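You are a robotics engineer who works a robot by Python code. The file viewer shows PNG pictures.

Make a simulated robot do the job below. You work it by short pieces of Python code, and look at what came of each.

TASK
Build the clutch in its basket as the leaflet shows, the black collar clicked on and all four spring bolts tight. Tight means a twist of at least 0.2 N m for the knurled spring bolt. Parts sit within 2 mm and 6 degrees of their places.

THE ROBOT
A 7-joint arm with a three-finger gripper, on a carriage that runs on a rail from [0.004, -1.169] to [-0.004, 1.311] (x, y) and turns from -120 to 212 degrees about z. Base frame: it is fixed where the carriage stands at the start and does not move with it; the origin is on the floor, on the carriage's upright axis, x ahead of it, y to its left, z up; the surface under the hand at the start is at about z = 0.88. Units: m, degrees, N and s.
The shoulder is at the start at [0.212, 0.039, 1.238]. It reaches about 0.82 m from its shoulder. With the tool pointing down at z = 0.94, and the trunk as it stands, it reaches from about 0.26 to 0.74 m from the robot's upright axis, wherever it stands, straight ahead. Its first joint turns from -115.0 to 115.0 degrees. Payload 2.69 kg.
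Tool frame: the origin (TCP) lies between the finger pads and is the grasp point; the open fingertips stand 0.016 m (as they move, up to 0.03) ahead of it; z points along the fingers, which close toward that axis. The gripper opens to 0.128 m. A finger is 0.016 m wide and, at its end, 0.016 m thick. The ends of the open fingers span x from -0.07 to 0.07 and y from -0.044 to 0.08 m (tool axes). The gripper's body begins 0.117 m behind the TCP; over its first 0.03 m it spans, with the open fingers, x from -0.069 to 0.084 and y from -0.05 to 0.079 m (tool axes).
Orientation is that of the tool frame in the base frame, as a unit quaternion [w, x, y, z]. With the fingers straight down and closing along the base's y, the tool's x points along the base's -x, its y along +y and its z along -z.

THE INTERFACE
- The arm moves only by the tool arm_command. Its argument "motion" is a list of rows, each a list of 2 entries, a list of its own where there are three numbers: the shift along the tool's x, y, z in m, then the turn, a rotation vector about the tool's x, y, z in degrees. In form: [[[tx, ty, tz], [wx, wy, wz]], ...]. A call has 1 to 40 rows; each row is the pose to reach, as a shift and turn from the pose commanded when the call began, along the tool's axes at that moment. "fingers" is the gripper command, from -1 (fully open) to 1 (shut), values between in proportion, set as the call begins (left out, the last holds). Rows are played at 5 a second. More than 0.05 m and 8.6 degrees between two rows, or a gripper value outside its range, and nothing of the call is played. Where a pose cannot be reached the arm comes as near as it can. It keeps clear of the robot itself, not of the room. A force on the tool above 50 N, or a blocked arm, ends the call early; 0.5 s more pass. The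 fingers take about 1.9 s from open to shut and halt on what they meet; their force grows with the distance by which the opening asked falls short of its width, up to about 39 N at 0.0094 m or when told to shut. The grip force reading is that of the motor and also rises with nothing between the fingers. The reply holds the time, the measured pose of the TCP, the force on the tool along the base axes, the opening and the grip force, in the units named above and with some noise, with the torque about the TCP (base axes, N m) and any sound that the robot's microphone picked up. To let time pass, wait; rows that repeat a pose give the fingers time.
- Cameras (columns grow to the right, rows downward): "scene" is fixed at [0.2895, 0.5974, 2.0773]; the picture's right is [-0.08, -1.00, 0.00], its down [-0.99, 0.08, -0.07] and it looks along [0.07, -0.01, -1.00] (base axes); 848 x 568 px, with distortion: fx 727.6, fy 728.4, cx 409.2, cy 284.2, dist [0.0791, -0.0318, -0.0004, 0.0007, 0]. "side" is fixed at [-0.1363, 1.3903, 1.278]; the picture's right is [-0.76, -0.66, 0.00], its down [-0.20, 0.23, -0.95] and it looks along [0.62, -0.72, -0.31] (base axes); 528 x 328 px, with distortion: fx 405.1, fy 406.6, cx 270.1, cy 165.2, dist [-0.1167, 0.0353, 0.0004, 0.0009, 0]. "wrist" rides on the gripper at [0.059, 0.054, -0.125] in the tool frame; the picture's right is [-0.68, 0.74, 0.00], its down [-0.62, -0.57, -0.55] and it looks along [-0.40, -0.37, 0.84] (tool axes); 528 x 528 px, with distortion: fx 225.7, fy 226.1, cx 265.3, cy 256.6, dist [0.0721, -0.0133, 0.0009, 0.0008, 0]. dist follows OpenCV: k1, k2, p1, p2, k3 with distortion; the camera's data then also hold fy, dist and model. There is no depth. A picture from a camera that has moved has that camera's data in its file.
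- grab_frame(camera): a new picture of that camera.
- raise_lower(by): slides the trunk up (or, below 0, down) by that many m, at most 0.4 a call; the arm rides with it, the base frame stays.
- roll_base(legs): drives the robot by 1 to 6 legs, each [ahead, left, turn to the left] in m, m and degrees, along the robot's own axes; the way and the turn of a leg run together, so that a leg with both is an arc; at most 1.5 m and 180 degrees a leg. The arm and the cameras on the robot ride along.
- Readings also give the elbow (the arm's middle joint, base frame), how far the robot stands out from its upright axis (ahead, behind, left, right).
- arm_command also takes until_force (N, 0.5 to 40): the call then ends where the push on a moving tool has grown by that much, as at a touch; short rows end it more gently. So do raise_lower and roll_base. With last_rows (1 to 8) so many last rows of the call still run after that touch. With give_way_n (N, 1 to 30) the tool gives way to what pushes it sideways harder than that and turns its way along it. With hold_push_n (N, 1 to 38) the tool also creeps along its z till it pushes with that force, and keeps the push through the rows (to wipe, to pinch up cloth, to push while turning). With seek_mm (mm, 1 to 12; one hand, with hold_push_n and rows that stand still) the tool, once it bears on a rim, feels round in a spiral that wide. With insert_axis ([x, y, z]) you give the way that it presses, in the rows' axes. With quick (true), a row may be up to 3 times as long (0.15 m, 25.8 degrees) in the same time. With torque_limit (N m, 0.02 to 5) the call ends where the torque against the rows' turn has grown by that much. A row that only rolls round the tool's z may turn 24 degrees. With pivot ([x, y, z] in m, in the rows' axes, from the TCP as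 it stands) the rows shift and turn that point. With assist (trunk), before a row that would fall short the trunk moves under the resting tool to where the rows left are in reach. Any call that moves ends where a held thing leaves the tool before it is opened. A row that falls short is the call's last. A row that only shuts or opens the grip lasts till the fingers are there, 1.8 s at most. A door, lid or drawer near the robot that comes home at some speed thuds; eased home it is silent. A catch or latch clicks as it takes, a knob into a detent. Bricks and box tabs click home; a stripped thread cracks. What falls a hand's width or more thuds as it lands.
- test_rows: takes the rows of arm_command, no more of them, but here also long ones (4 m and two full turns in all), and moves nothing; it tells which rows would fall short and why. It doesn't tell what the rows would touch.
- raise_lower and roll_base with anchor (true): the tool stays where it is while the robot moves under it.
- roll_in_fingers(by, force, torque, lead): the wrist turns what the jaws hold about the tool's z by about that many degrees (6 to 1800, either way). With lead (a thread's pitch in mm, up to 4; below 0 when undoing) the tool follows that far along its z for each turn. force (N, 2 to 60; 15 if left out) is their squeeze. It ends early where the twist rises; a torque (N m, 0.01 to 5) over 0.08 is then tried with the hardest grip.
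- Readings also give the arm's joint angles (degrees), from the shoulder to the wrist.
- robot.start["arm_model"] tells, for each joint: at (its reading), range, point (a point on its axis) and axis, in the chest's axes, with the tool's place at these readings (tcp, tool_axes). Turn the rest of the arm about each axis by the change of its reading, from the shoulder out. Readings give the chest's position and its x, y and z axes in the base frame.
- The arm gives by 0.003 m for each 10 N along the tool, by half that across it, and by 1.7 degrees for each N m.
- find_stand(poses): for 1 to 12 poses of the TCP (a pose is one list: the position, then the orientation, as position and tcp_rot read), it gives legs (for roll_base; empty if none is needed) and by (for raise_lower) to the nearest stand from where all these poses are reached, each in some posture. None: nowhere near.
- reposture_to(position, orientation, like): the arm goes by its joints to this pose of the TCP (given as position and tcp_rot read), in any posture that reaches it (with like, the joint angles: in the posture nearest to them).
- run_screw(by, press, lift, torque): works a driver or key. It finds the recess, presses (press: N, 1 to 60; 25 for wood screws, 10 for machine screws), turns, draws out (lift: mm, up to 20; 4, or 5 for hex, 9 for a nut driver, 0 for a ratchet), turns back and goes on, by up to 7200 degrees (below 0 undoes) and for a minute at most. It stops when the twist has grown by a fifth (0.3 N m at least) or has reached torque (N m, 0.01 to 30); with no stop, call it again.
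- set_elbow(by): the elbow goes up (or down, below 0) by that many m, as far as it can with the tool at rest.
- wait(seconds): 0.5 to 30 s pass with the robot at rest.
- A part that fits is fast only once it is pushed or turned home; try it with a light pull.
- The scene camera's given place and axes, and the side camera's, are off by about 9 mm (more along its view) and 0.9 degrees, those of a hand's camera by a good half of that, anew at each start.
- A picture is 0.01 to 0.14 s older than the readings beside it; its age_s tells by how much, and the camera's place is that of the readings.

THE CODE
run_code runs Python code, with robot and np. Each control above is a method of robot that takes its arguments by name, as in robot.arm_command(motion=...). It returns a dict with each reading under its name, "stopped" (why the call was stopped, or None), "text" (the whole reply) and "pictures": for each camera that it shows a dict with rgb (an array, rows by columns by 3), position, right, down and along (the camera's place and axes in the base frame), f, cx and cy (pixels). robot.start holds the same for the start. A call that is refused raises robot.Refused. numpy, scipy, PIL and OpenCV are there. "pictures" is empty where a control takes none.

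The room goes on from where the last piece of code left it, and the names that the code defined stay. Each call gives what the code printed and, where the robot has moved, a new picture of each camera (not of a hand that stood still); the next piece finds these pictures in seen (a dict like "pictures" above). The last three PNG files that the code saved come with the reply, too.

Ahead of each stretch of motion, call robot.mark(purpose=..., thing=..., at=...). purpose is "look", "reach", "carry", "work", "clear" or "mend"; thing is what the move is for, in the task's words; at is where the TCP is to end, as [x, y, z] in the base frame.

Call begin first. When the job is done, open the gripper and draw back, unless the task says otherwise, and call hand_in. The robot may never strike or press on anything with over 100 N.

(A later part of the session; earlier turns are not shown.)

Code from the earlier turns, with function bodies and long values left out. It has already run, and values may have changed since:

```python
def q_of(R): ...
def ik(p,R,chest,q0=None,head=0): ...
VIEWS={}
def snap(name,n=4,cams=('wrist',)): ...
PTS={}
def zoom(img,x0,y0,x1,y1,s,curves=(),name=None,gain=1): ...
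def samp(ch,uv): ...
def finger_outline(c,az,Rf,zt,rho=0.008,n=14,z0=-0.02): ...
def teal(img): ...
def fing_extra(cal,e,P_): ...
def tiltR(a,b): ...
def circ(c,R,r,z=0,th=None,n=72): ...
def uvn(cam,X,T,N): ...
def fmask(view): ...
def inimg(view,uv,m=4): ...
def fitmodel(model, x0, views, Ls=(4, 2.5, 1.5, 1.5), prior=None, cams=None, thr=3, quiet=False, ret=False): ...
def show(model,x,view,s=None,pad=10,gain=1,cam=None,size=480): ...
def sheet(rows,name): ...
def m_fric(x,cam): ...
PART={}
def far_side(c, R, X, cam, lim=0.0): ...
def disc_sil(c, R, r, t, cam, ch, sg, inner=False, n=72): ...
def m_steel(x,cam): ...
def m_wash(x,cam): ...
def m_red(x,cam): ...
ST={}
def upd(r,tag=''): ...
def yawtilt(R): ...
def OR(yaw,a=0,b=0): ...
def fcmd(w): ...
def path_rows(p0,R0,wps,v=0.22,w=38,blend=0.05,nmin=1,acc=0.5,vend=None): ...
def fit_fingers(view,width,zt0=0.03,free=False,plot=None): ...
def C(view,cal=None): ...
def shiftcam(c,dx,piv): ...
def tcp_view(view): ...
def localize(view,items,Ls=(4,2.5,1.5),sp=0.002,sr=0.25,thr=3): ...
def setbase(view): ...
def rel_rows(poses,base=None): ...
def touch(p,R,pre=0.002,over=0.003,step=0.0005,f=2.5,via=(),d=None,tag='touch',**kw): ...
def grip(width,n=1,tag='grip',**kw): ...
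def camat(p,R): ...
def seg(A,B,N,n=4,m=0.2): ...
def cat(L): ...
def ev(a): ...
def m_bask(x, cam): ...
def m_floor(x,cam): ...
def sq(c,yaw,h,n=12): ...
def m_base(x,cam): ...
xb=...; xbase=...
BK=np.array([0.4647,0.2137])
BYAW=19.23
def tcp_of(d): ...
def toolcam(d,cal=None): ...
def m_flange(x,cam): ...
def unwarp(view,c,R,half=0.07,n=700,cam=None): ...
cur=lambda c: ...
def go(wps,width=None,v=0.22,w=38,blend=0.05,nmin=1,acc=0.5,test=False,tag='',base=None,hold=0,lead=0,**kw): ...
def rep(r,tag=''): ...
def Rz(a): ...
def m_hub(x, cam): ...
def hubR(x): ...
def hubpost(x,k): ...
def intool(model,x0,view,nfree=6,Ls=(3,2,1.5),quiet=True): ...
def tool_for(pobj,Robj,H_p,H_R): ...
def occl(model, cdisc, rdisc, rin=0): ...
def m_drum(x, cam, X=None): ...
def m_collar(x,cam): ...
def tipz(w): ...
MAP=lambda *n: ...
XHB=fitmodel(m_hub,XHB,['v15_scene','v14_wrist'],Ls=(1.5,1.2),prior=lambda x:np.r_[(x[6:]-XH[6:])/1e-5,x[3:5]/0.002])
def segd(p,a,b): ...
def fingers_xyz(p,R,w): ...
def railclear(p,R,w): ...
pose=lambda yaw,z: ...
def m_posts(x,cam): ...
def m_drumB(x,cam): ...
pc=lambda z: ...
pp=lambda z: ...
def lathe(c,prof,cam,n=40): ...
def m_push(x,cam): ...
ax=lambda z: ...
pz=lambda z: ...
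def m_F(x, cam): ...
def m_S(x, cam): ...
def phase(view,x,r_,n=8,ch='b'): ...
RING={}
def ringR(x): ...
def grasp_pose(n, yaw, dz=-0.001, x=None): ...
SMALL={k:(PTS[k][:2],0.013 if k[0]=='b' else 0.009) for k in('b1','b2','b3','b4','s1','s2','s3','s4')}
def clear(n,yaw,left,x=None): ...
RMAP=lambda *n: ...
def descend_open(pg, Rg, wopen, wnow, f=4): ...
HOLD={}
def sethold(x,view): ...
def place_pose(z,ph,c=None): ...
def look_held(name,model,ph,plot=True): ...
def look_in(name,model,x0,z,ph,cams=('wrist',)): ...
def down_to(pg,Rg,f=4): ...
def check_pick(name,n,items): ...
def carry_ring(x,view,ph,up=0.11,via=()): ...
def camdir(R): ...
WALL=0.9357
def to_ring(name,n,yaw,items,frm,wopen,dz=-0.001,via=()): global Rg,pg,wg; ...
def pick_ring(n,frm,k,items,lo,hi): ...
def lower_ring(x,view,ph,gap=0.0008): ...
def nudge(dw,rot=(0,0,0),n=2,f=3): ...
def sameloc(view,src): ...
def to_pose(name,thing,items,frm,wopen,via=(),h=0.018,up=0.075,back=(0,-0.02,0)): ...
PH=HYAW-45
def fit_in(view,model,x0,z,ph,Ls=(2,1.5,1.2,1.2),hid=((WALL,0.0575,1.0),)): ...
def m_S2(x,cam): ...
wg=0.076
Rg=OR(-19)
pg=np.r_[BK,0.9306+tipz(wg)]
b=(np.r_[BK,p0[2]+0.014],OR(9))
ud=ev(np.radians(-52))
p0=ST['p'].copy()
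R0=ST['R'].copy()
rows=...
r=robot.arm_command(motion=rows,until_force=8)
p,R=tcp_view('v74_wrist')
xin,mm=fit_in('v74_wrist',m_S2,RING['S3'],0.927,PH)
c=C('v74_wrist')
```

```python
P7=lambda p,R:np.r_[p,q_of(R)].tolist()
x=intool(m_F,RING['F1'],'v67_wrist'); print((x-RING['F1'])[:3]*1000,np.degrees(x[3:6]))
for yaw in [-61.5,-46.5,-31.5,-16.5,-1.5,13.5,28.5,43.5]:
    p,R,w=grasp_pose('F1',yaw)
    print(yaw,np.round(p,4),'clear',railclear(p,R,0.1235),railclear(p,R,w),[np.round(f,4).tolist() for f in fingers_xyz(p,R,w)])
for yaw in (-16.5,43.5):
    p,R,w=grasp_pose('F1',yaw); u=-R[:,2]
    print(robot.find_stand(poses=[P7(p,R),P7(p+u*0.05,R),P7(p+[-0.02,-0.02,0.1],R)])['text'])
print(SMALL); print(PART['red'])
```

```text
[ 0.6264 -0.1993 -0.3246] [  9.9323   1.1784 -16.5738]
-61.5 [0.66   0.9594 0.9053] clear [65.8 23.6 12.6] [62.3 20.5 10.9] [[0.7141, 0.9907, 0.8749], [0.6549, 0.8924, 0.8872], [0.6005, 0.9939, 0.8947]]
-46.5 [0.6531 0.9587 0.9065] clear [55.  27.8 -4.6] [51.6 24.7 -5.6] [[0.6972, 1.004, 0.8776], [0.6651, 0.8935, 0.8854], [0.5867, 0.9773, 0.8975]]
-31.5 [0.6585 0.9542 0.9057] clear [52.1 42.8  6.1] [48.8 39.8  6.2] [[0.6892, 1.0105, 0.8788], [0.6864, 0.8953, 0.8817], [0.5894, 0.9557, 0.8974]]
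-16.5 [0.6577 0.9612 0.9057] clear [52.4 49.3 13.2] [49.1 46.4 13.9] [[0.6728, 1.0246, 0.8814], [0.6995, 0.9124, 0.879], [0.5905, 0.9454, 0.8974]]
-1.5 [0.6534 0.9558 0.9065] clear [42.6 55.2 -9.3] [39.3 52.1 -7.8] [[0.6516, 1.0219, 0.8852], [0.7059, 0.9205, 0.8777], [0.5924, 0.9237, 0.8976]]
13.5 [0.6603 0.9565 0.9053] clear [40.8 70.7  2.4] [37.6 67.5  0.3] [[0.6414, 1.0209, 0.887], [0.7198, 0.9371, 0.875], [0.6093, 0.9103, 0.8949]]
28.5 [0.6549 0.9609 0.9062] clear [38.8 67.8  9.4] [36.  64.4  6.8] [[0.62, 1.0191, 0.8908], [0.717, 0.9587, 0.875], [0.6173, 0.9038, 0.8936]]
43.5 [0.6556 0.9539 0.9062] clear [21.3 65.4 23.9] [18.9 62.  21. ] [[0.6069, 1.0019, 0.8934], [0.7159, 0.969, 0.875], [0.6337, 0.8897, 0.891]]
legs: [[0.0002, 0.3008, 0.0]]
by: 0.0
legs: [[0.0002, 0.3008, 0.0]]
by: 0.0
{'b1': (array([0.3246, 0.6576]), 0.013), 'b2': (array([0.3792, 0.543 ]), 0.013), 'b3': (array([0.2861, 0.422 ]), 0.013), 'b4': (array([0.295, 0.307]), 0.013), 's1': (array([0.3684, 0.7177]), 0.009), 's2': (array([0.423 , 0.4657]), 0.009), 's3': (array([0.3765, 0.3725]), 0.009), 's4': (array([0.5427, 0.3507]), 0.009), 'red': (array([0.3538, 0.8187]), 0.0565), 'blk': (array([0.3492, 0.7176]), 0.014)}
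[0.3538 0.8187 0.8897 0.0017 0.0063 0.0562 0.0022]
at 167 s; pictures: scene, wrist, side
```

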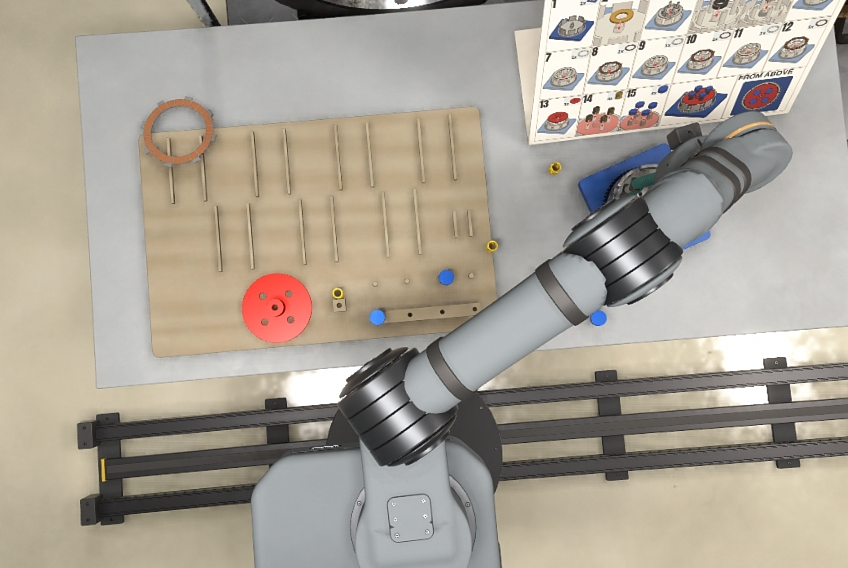

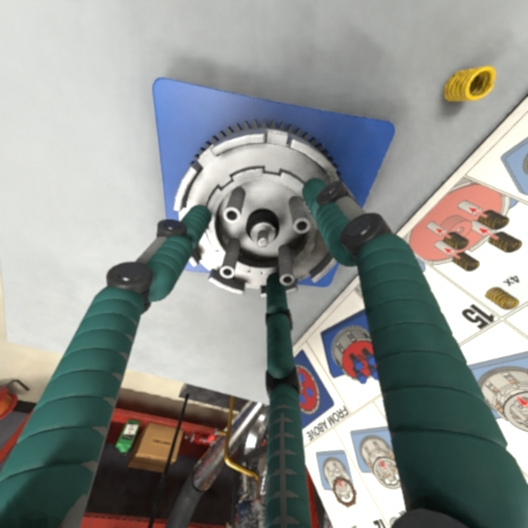

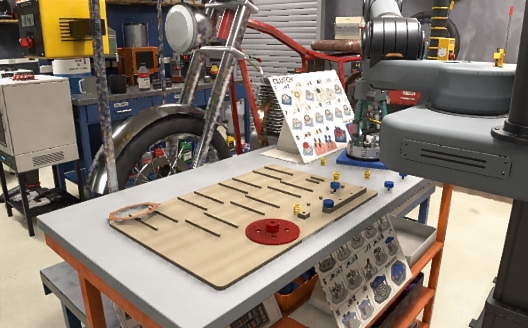

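```python
T={'red':(0.3538,0.8187,0.922),'s1':(0.3684,0.7177,0.925),'s2':(0.423,0.4657,0.925),'s3':(0.3765,0.3725,0.915),'s4':(0.5427,0.3507,0.915),'b1':(0.3246,0.6576,0.933),'b2':(0.3792,0.543,0.93),'b3':(0.2861,0.422,0.922),'b4':(0.295,0.307,0.922),'bk':(0.4647,0.2137,0.98)}
for k,v in T.items():
    print(k,robot.find_stand(poses=[P7(np.array(v),OR(0)),P7(np.array(v)+[0,0,0.09],OR(0))])['text'].replace('\n',' '))
print(robot.find_stand(poses=[P7(np.array(v),OR(0)) for v in T.values()])['text'])
print(robot.find_stand(poses=[P7(np.array(v)+[0,0,0.09],OR(0)) for v in T.values()])['text'])
p,R,w=grasp_pose('F1',-16.5); u=-R[:,2]
for dy in (0.1,0.15,0.2,0.25,0.3):
    print(dy,[np.round(np.r_[ik(pp_,R,np.array([-0.003,0.622+dy,1.257]),q0=[-30,10,70,50,-15,60,0])],1).tolist() for pp_ in (p,p+u*0.05)])
```

```text
red legs: [] by: 0.0
s1 legs: [] by: 0.0
s2 legs: [] by: 0.0
s3 legs: [] by: 0.0
s4 legs: [] by: 0.0
b1 legs: [] by: -0.2
b2 legs: [] by: 0.0
b3 legs: [] by: 0.0
b4 legs: [] by: 0.0
bk legs: [[0.0005, -0.0742, 0.0]] by: 0.0
legs: [[0.0005, -0.0742, 0.0]]
by: 0.1
legs: [[0.0006, -0.1492, 0.0]]
by: -0.1
0.1 [[-20.7, -0.0, 91.0, 15.6, -27.4, 97.9, 6.8, 12.4], [-20.5, -0.0, 85.7, 15.6, -30.5, 104.6, 3.8, 15.2]]
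0.15 [[-16.7, 0.0, 91.3, 15.6, -28.9, 99.7, 2.2, 0.8], [-16.6, 0.0, 85.8, 15.6, -32.2, 106.7, -1.0, 3.6]]
0.2 [[-18.6, 7.9, 81.2, 38.4, -23.3, 83.4, 2.9, 0.0], [-17.0, 5.8, 77.4, 34.5, -27.1, 93.3, -0.5, 0.0]]
0.25 [[-17.1, 11.6, 78.1, 45.8, -22.3, 78.1, 0.0, 0.0], [-15.7, 9.7, 73.6, 43.2, -25.5, 87.1, -2.9, 0.0]]
0.3 [[-14.6, 14.0, 76.6, 49.1, -22.4, 75.7, -3.5, 0.0], [-13.2, 12.1, 71.9, 47.0, -25.3, 84.3, -6.3, 0.0]]
at 167 s; pictures: scene, wrist, side
```

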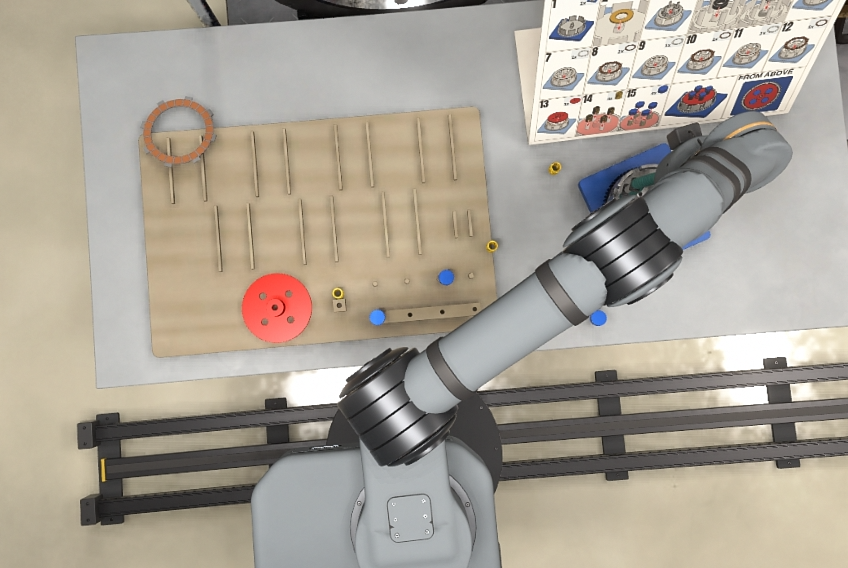

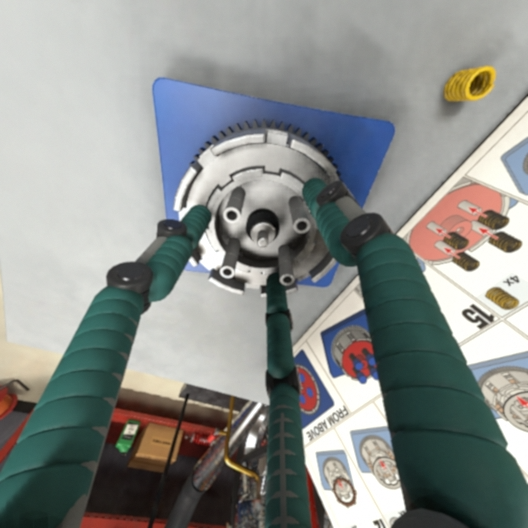

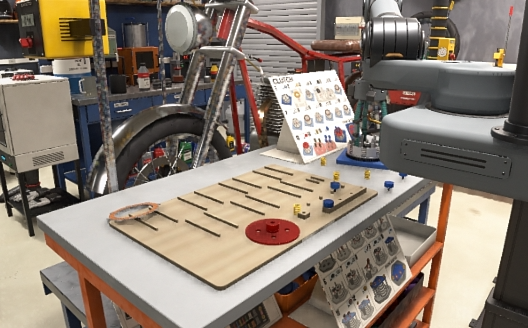

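```python
setbase('v74_wrist'); pg,Rg,wg=grasp_pose('F1',-16.5,dz=-0.0002)
robot.mark(purpose='reach',thing='friction plate',at=pg.tolist())
r=go([(ST['p']+[0,0,0.065],ST['R']),(ST['p']+[0.0,0.06,0.075],OR(-16.5))],blend=0.03)
r=robot.roll_base(legs=[[0,0.28,0]]); upd(r); rep(r); print([l for l in r['text'].split('\n') if l.startswith('robot x')])
r=to_pose('v75','friction plate',RMAP('F1')+MAP('red'),None,0.1235,up=0,back=(-0.015,-0.03,0))
x=intool(m_F,RING['F1'],'v75_wrist'); print('ring vs map',(x-RING['F1'])[:3]*1000,np.degrees(x[3:6]))
zoom(VIEWS['v75_scene']['rgb'],600,155,700,255,8,name='b.png');
```

```text
t 168.5 pos [0.4652 0.274  1.0356] cam-tcp [0.4635 0.274  1.0341] yaw/tilt [-16.39  -0.08   0.55] F [-0.6, 0.2, -0.4] M [-0.04, 0.01, -0.01] w 0.0758 ff 0.0 stop: 
    ["joints allow a turn about the tool's z of: [240.0, -120.0]", 'stops so far: 1, the hardest at 62 N']
    err mm [-1.7  0.6  0.5] deg [-0.55 -0.08  0.11] q [-11.4, 67.7, 49.5, 74.1, -18.3, 65.7, -57.6] rows 5
 t 171.0 pos [0.4648 0.5553 1.0362] cam-tcp [0.4644 0.5552 1.0345] yaw/tilt [-16.21  -0.02   0.34] F [-0.1, 0.0, 0.0] M [0.01, 0.03, 0.0] w 0.0758 ff 0.0 stop: 
    ['stops so far: 1, the hardest at 62 N']
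['robot x, y, heading: [-0.0014, 0.9016, 0.3]']
 t 174.2 pos [0.6605 0.9613 0.9253] cam-tcp [0.659  0.9614 0.9233] yaw/tilt [-16.69  10.     1.45] F [0.0, -0.1, -0.5] M [0.01, 0.0, 0.01] w 0.1233 ff 0.0 stop: 
    ["joints allow a turn about the tool's z of: [190.0, -170.0]", 'stops so far: 1, the hardest at 62 N']
    err mm [-2.  -0.2 -0.8] deg [-0.32  0.06 -0.16] q [-22.9, 22.8, 77.2, 42.5, -25.5, 83.5, -6.7] rows 14
loc v75_wrist mm [ 2.59  0.43 -1.45] deg [ 0.16 -0.05  0.07] n 277 med 0.2
[0.0037 0.0006 0.0154] [-16.6119   9.9504   1.3045]
ring vs map [0.0152 0.1312 0.2412] [ 10.0103   1.2742 -16.4856]
at 174 s; pictures: scene, wrist, side, b.png
```

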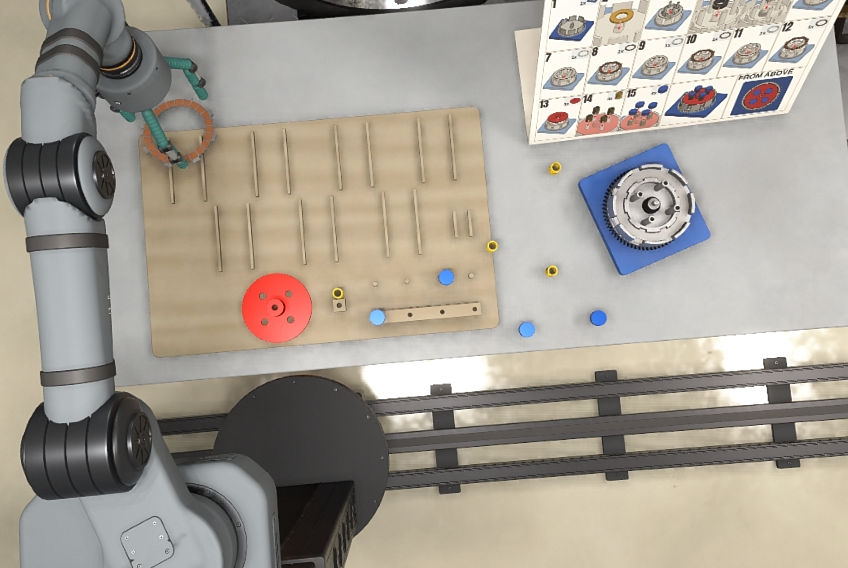

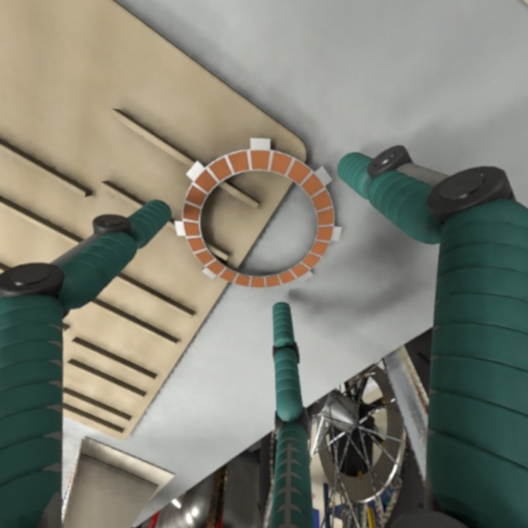

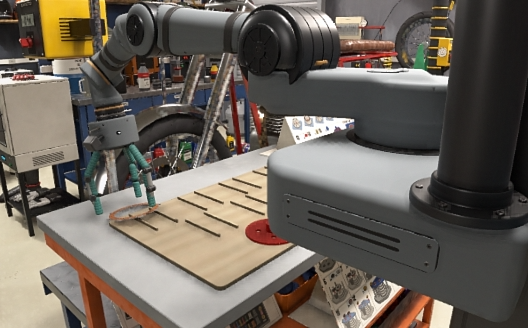

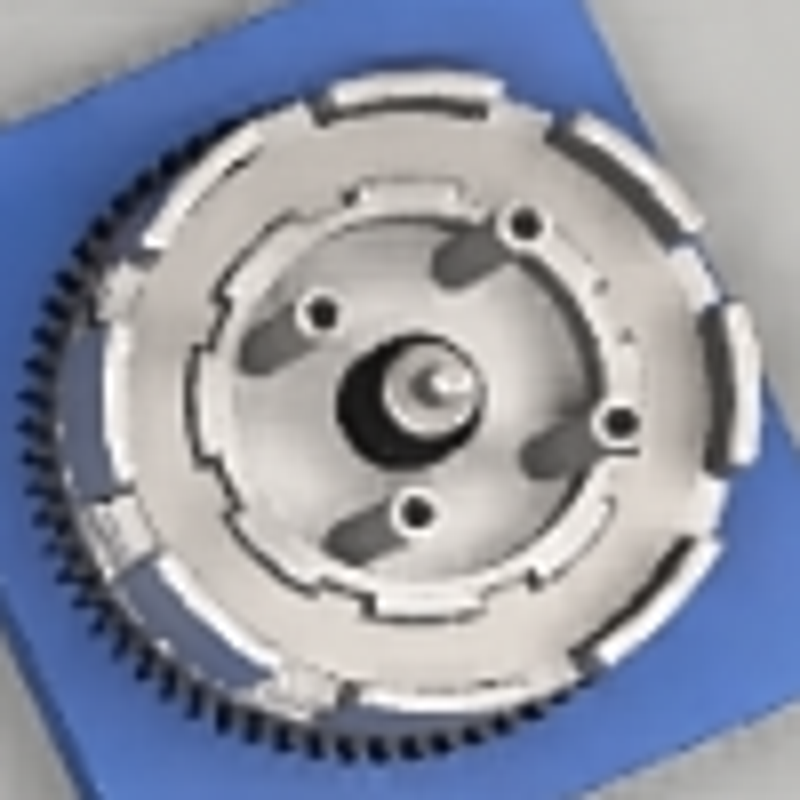

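```python
setbase('v75_wrist'); r=down_to(pg,Rg,f=3); x=check_pick('v76','F1',RMAP('F1')+MAP('red')); p,R=tcp_view('v76_wrist'); dep=tipz(wg)-(R.T@(x[:3]-p))[2]
print([np.round(a,4).tolist() for a in fingers_xyz(p,R,wg)])
if not r['stopped'] and 0.0024<dep<0.0045 and np.hypot(*(p-pg)[:2])<0.002:
    r=grip(wg-0.0055); snap('v77',8,('wrist',)); sameloc('v77_wrist','v76_wrist'); x=intool(m_F,RING['F1'],'v77_wrist'); p,R=tcp_view('v77_wrist'); print((x-RING['F1'])[:3]*1000,np.degrees(x[3:6]),R.T@(x[:3]-p))
    zoom(VIEWS['v77_wrist']['rgb'],110,110,410,350,3,name='c.png')
else: print('NOT GRIPPED')
```

```text
t 175.6 pos [0.656  0.9613 0.9106] cam-tcp [0.6559 0.9599 0.9078] yaw/tilt [-16.5    9.9    1.43] F [1.1, 0.3, -0.2] M [0.0, -0.01, -0.01] w 0.1233 ff 0.0 stop: 
    ["joints allow a turn about the tool's z of: [190.0, -170.0]", 'stops so far: 1, the hardest at 62 N']
loc v76_wrist mm [ 2.13  1.39 -1.27] deg [ 0.2  -0.04 -0.05] n 278 med 0.2
tcp-goal mm [0.2 0.1 0.1] [-16.53   9.86   1.22] ring moved [0.  0.2 0.3] [ 10.01   1.26 -16.49] in tool [ 0.0002 -0.0038  0.0166] tips below ring top mm 3.4
[[0.6732, 1.0247, 0.8823], [0.6999, 0.9125, 0.88], [0.5909, 0.9455, 0.8983]]
grip t 176.3 pos [0.655  0.9619 0.9093] cam-tcp [0.6561 0.9618 0.9093] yaw/tilt [-16.52   9.81   1.32] F [-0.4, 0.1, -0.1] M [-0.02, -0.02, 0.04] w 0.1169 ff 18.7 stop: 
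    ['mean force: [-0.25, 0.08, 0.59]', "joints allow a turn about the tool's z of: [190.0, -170.0]", 'stops so far: 1, the hardest at 62 N']
[0.2693 1.5428 0.6811] [  9.9783   1.1497 -16.3689] [-0.0001 -0.0042  0.0177]
at 176 s; pictures: scene, wrist, side, c.png
```

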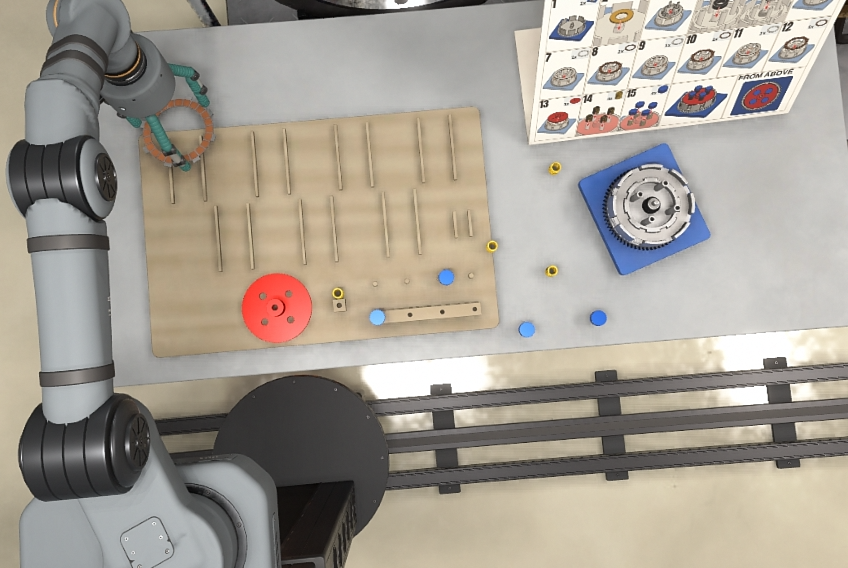

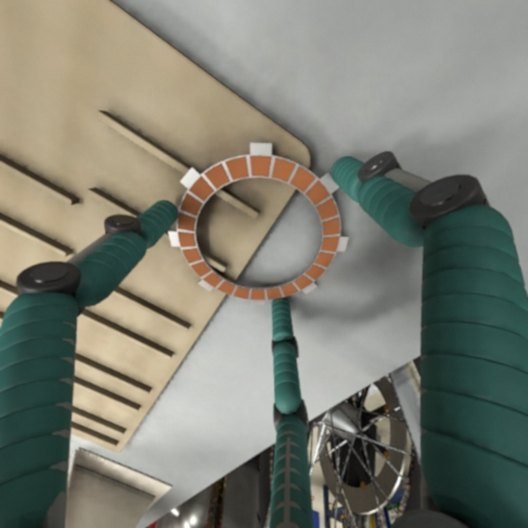

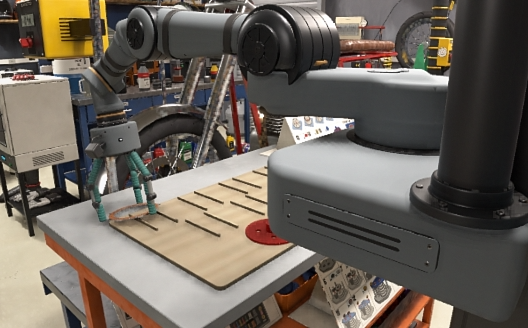

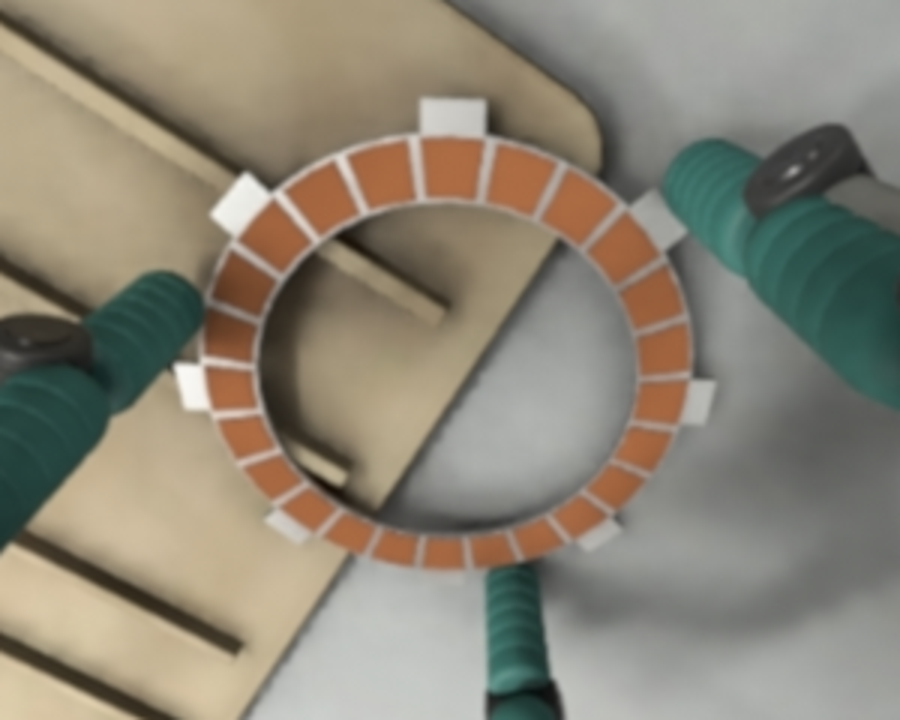

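```python
PH=BYAW-45; sethold(x,'v77_wrist'); setbase('v77_wrist'); zt=WALL+tipz(ST['r']['width'])-HOLD['p'][2]
p1,R1=place_pose(zt+0.009,PH); print(p1,yawtilt(R1))
robot.mark(purpose='carry',thing='friction plate',at=place_pose(zt,PH)[0].tolist())
r=go([(ST['p']+[-0.003,0,0.075],ST['R']),(np.array([0.50,0.80,1.03]),R1)],blend=0.05,acc=0.35)
r=robot.roll_base(legs=[[0,-0.50,0]]); upd(r); rep(r); print([l for l in r['text'].split('\n') if l.startswith('robot x')])
r=go([(p1+[0,0,0.06],R1),(p1+[0,0,0.003],R1)],blend=0.03,acc=0.35)
x=look_held('v78',m_F,PH)
```

```text
[0.4663 0.2175 0.9648] [-25.9581  -0.22    -0.0174]
 t 178.7 pos [0.5001 0.7973 1.0318] cam-tcp [0.4994 0.7959 1.0299] yaw/tilt [-25.88  -0.05   0.05] F [-1.1, -0.3, -1.1] M [0.02, 0.0, -0.02] w 0.1169 ff 19.2 stop: 
    ["joints allow a turn about the tool's z of: [200.0, -150.0]", 'stops so far: 1, the hardest at 62 N']
    err mm [-0.6 -4.1 -0.1] deg [-0.07  0.17  0.08] q [-46.0, 79.6, 39.8, 95.2, -13.9, 52.6, -21.5] rows 10
 t 181.8 pos [0.502 0.301 1.033] cam-tcp [0.5014 0.3011 1.031 ] yaw/tilt [-25.71  -0.11   0.19] F [-0.5, 0.2, -0.1] M [-0.02, 0.01, -0.03] w 0.1169 ff 19.1 stop: 
    ['stops so far: 1, the hardest at 62 N']
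['robot x, y, heading: [-0.0004, 0.403, 0.7]']
 t 183.5 pos [0.4668 0.2161 0.9688] cam-tcp [0.4654 0.2163 0.9666] yaw/tilt [-25.79  -0.01   0.06] F [-1.4, 0.6, 0.7] M [0.01, -0.03, 0.01] w 0.1169 ff 19.4 stop: 
    ["joints allow a turn about the tool's z of: [200.0, -150.0]", 'stops so far: 1, the hardest at 62 N']
    err mm [-0.9 -1.2 -1.2] deg [-0.08  0.21  0.17] q [-38.5, 83.9, 48.9, 95.0, -10.9, 41.9, -30.2] rows 6
loc v78_wrist mm [ 1.71 -0.13 -1.13] deg [ 0.02 -0.19  0.05] n 133 med 0.22
  med|res| [('v78_wr', 0, 70, 0.15), ('v78_wr', 1, 72, 0.09), ('v78_wr', 2, 96, 0.2), ('v78_wr', 3, 37, 0.1)]
tcp [0.4671 0.2162 0.9655] [-25.7415  -0.1995   0.0387] | ring off mm [ 0.86 -1.28] z 0.9479 tilt [ 0.2  -0.01] phase err 0.15 in tool [-0.0002 -0.0041  0.0176] was [-0.0001 -0.0042  0.0177] tips [0.9454 0.9455 0.9451]
at 184 s; pictures: scene, wrist, side, a.png
```

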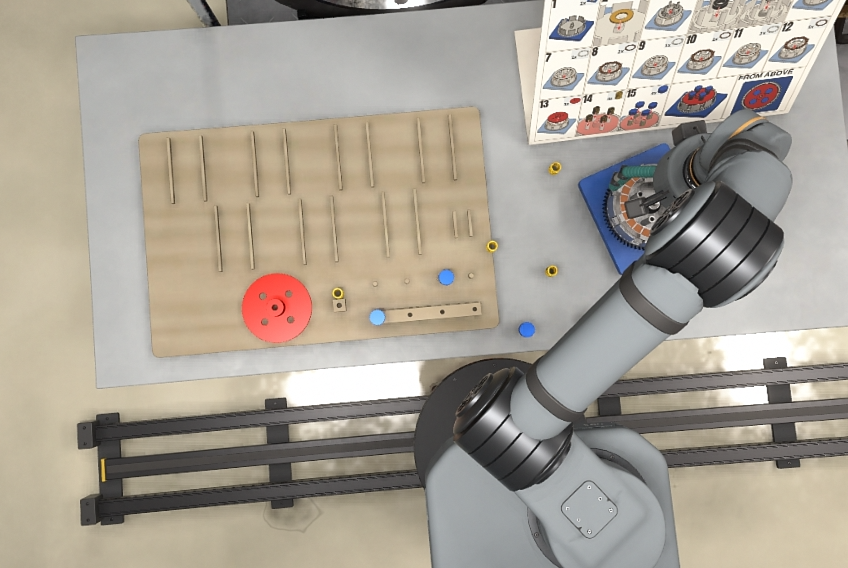

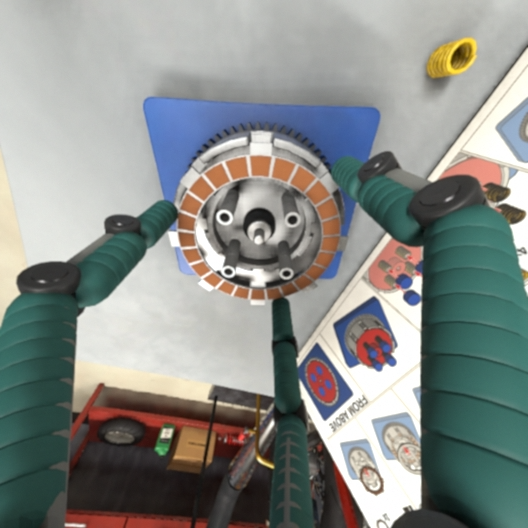

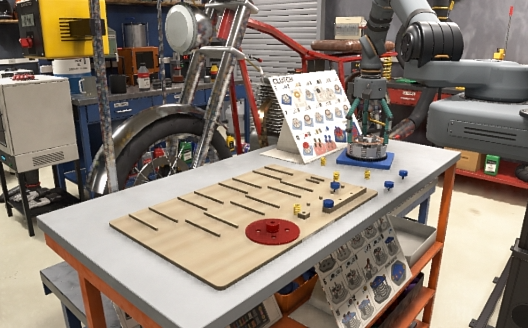

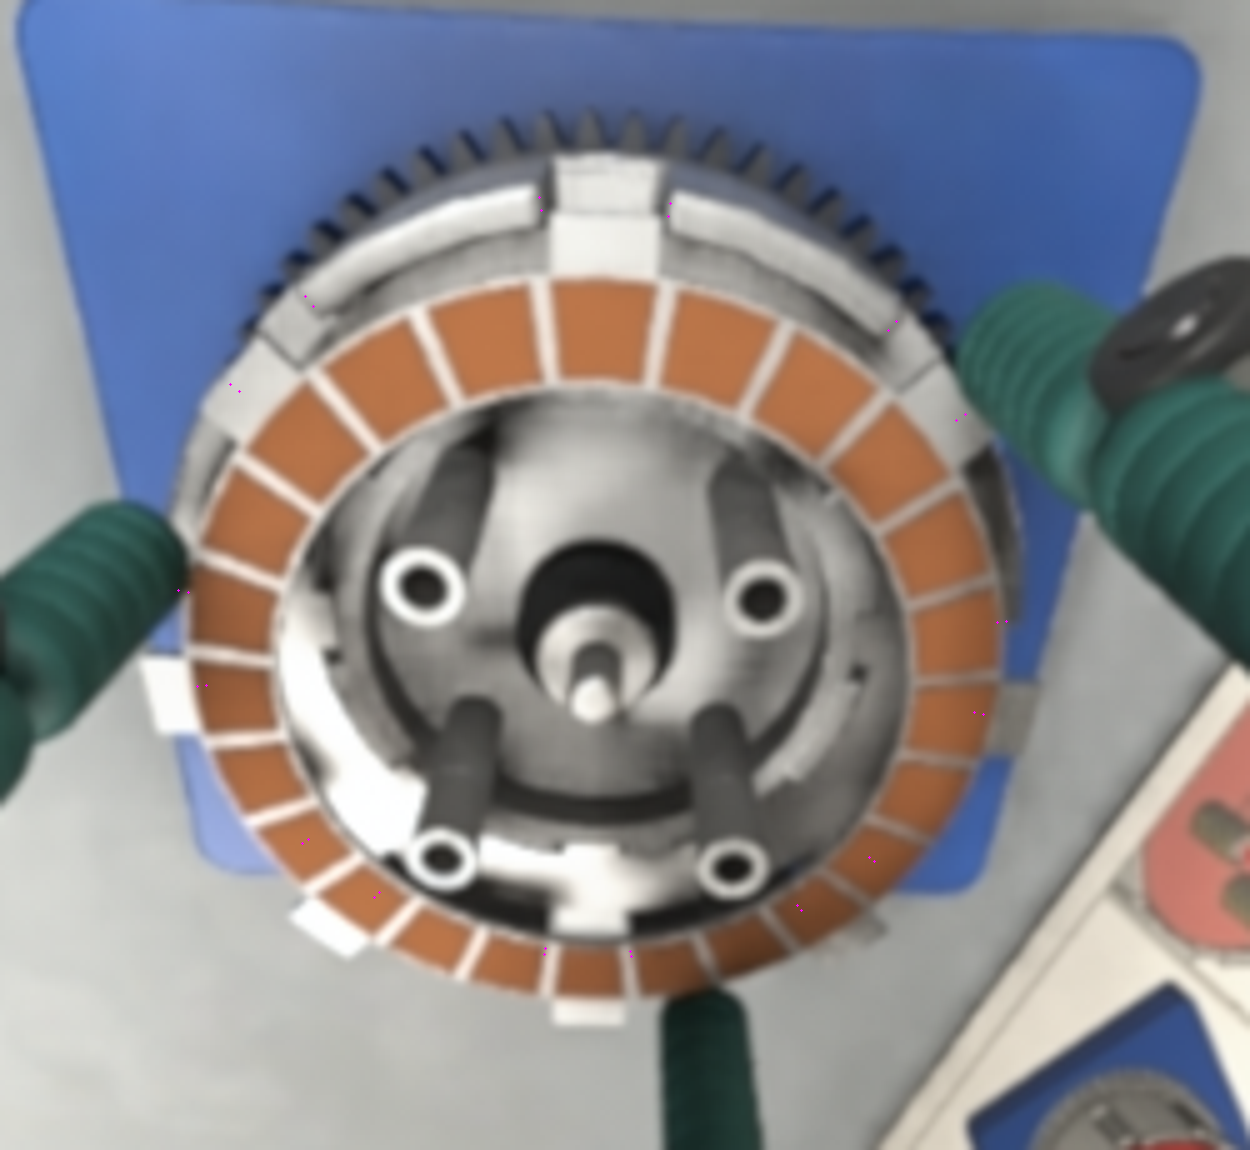

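```python
r=lower_ring(x,'v78_wrist',PH); x=look_held('v79',m_F,PH)
```

```text
t 184.9 pos [0.466  0.2173 0.9605] cam-tcp [0.4659 0.2171 0.9596] yaw/tilt [-26.31  -0.48   0.03] F [0.8, -0.5, 0.1] M [0.04, -0.01, 0.0] w 0.1169 ff 19.1 stop: 
    ["joints allow a turn about the tool's z of: [200.0, -150.0]", 'stops so far: 1, the hardest at 62 N']
loc v79_wrist mm [ 0.51 -0.2  -2.47] deg [-0.03 -0.17  0.03] n 146 med 0.35
  med|res| [('v79_wr', 0, 72, 0.12), ('v79_wr', 1, 69, 0.1), ('v79_wr', 2, 96, 0.2), ('v79_wr', 3, 37, 0.2)]
tcp [0.4664 0.2169 0.9571] [-26.2759  -0.6522   0.0517] | ring off mm [ 0.2  -0.57] z 0.9395 tilt [-0.37  0.09] phase err -0.33 in tool [-0.0001 -0.0042  0.0176] was [-0.0002 -0.0041  0.0176] tips [0.9373 0.9375 0.9362]
at 185 s; pictures: scene, wrist, side, a.png
```

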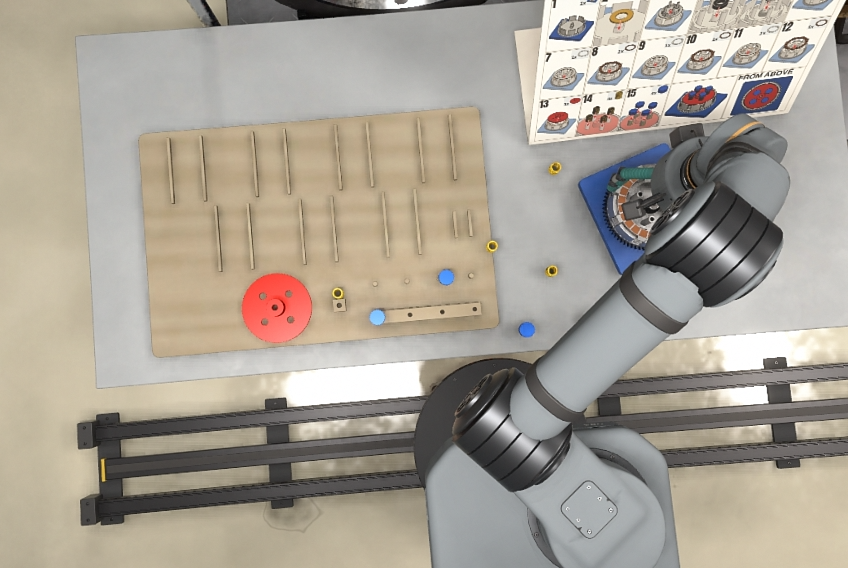

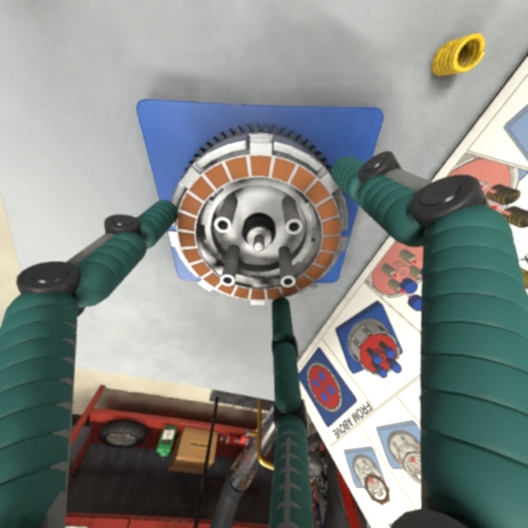

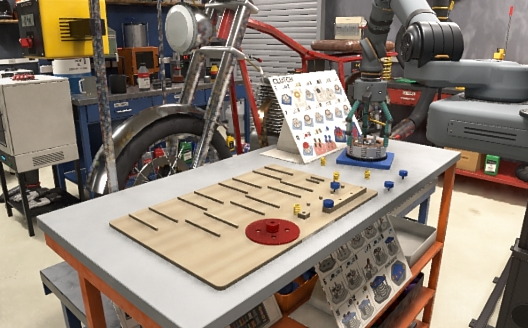

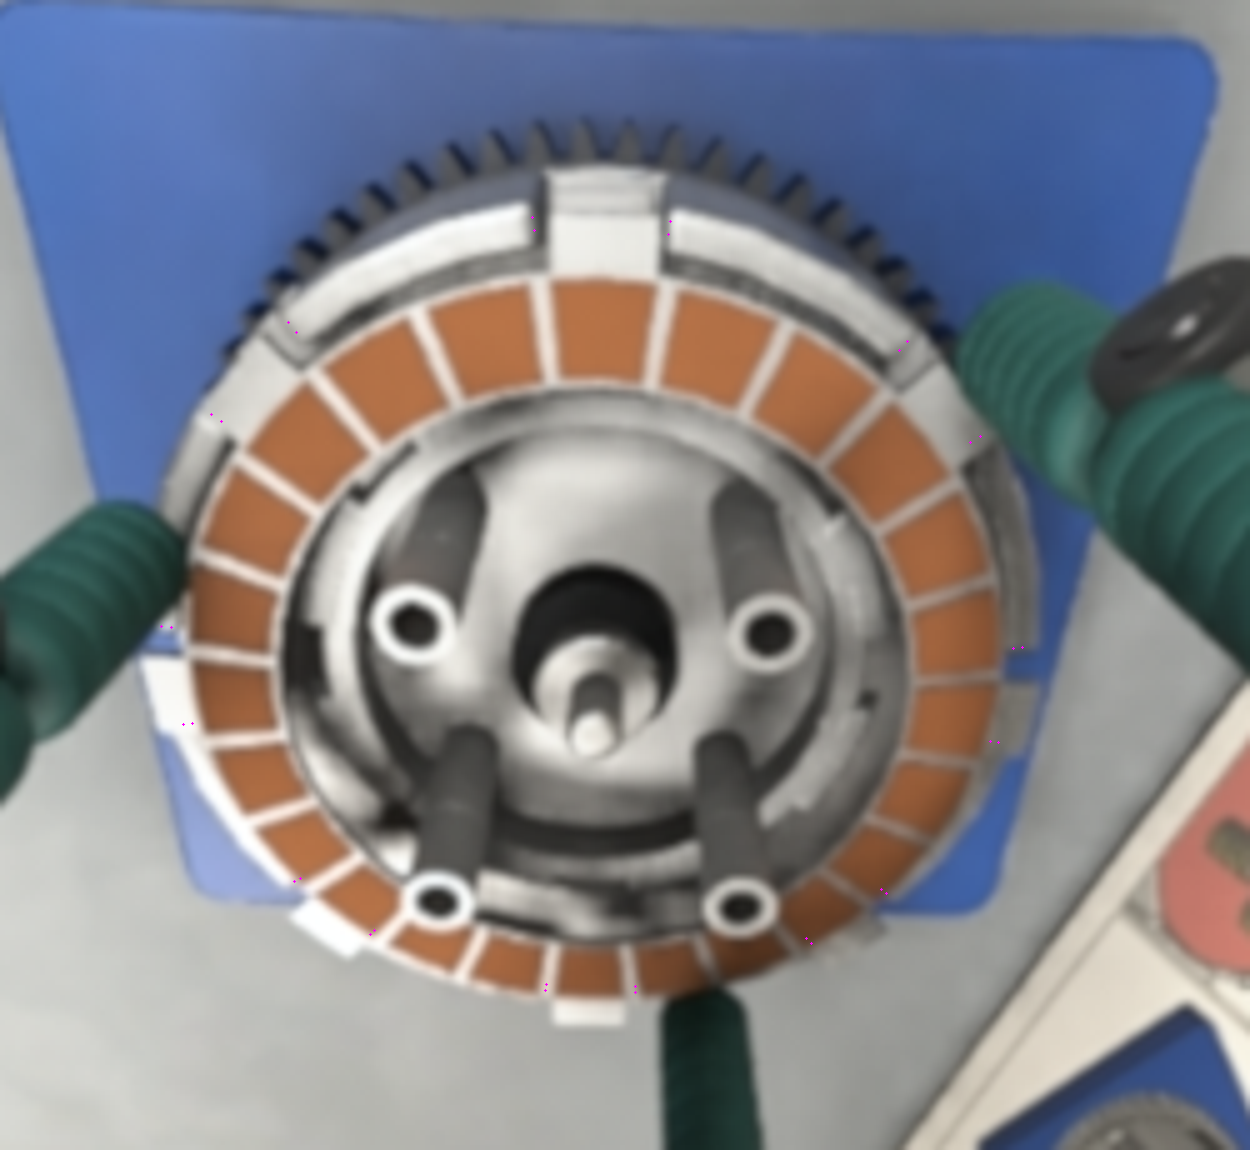

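```python
robot.mark(purpose='clear',thing='friction plate',at=ST['p'].tolist()); r=grip(0.124)
snap('v80',8,('wrist',)); localize('v80_wrist',[(m_bask,xb),(m_base,xbase),(m_posts,XHB)])
xin,mm=fit_in('v80_wrist',m_F,RING['F1'],0.929,PH,Ls=(3,2,1.5,1.2))
c=C('v80_wrist'); zoom(VIEWS['v80_wrist']['rgb'],165,120,365,315,6,[c.proj(m[0][m[5]]) for m in mm(xin,c)],name='a.png');
```

```text
grip t 185.5 pos [0.4659 0.2174 0.9606] cam-tcp [0.4658 0.2172 0.9597] yaw/tilt [-26.31  -0.49   0.03] F [-0.2, -0.8, 0.4] M [-0.02, -0.04, -0.01] w 0.1241 ff 0.0 stop: 
    ['mean force: [-0.01, 0.32, 0.13]', "joints allow a turn about the tool's z of: [200.0, -150.0]", 'stops so far: 1, the hardest at 62 N']
loc v80_wrist mm [ 0.54 -0.22 -2.89] deg [ 0.05 -0.21  0.15] n 250 med 0.35
  med|res| [('v80_wr', 0, 66, 0.11), ('v80_wr', 1, 66, 0.11), ('v80_wr', 2, 88, 0.19), ('v80_wr', 3, 11, 0.39)]
ring off mm [-0.1   0.18] z 0.9299 tilt [-0.18 -0.19] phase err 0.08
at 186 s; pictures: scene, wrist, side, a.png
```

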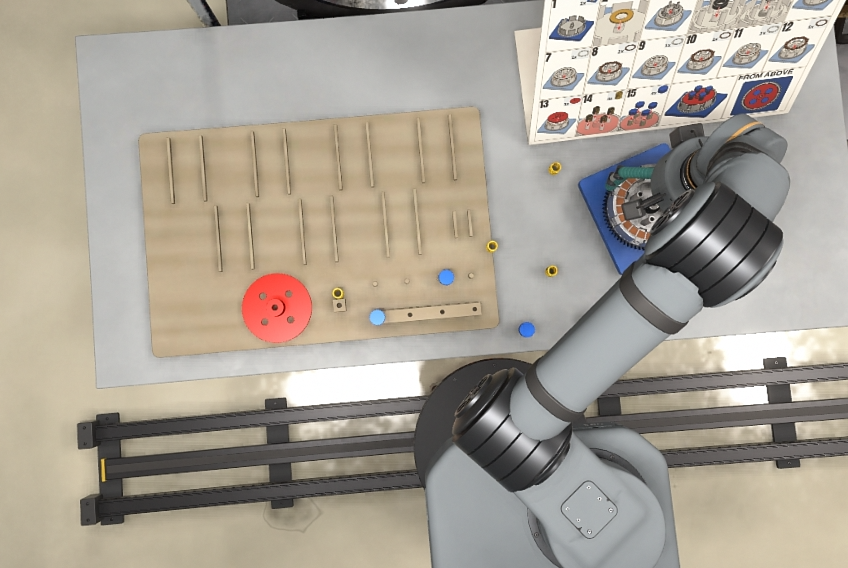

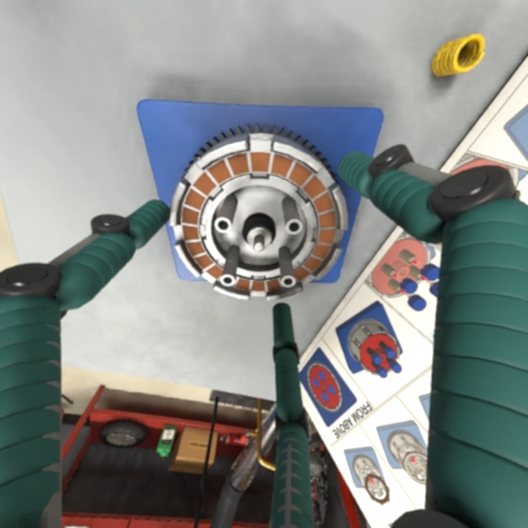

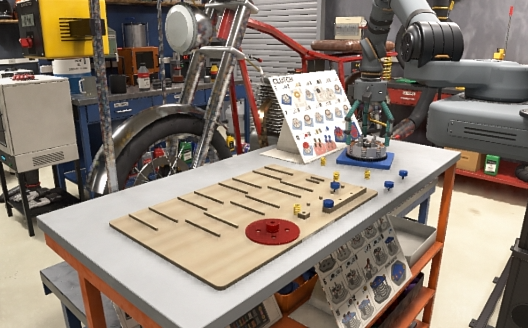

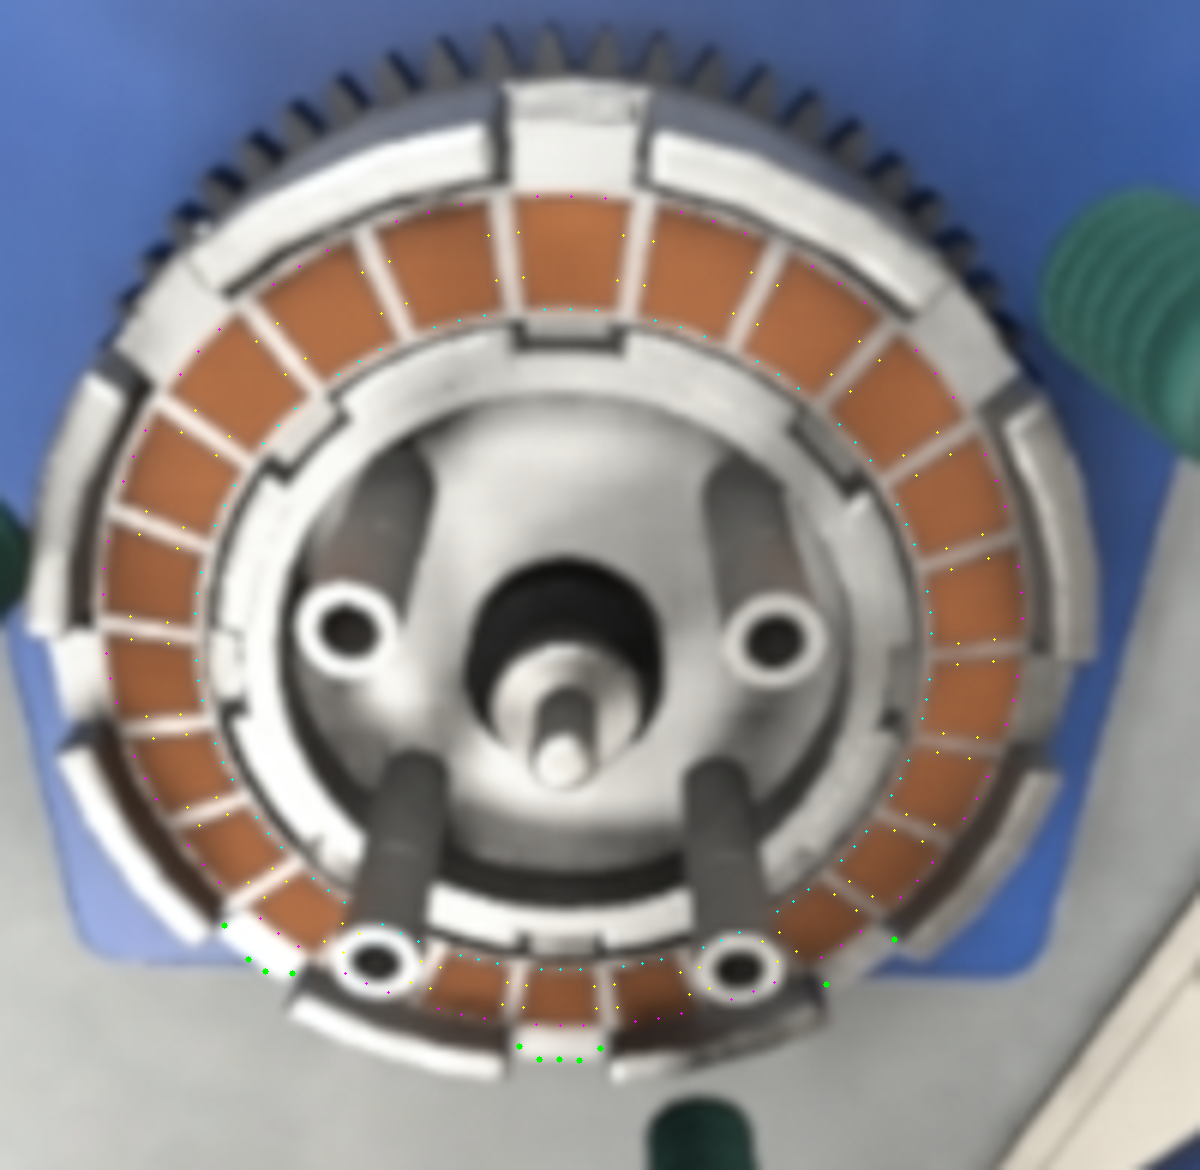

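```python
snap('v81',12,('scene','side'))
a=zoom(VIEWS['v81_scene']['rgb'],230,255,410,355,7,name='a.png')
b=zoom(VIEWS['v81_side']['rgb'],235,165,415,255,7,name='b.png')
# wrist views in which the red plate is biggest
L=[]
for v in VIEWS:
    if v.endswith('wrist'):
        c=C(v); X=PART['red'][:3]; uv=c.proj(X[None])[0]; d=np.linalg.norm(X-c.p)
        if (X-c.p)@c.R[:,2]>0.05 and 20<uv[0]<508 and 20<uv[1]<508: L.append((round(d,3),v,np.round(uv).tolist()))
print(sorted(L)[:8])
zoom(VIEWS['v62_wrist']['rgb'],90,290,430,440,4,name='c.png');
print({k:np.round(v,4) for k,v in PTS.items() if k.startswith('r')})
```

```text
[(np.float64(0.183), 'v27_wrist', [396.0, 142.0]), (np.float64(0.184), 'v28_wrist', [395.0, 142.0]), (np.float64(0.215), 'v26_wrist', [373.0, 137.0]), (np.float64(0.224), 'v16_wrist', [151.0, 277.0]), (np.float64(0.229), 'v17_wrist', [192.0, 307.0]), (np.float64(0.229), 'v18_wrist', [191.0, 307.0]), (np.float64(0.251), 'v15_wrist', [167.0, 257.0]), (np.float64(0.323), 'v11_wrist', [127.0, 290.0])]
{'redtop': array([0.3538, 0.8183, 0.9078]), 'rail1': array([0.5369, 0.9733, 0.8893]), 'rail2': array([0.4208, 0.9045, 0.8894]), 'rail3': array([0.4202, 0.8527, 0.8897]), 'rh1': array([0.3748, 0.7978, 0.8912]), 'rh2': array([0.3746, 0.8397, 0.8908]), 'rh3': array([0.3332, 0.7977, 0.8908]), 'rh4': array([0.3329, 0.8396, 0.8903]), 'r4': array([0.5262, 0.8534, 0.8879]), 'r5': array([0.6433, 0.974 , 0.8886]), 'r6': array([0.643 , 0.8381, 0.8891]), 'r7': array([0.6442, 0.7859, 0.8892]), 'r8': array([0.5375, 0.7858, 0.8891]), 'red13': array([0.6315, 0.3246, 0.956 ])}
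at 186 s; pictures: a.png, b.png, c.png
```

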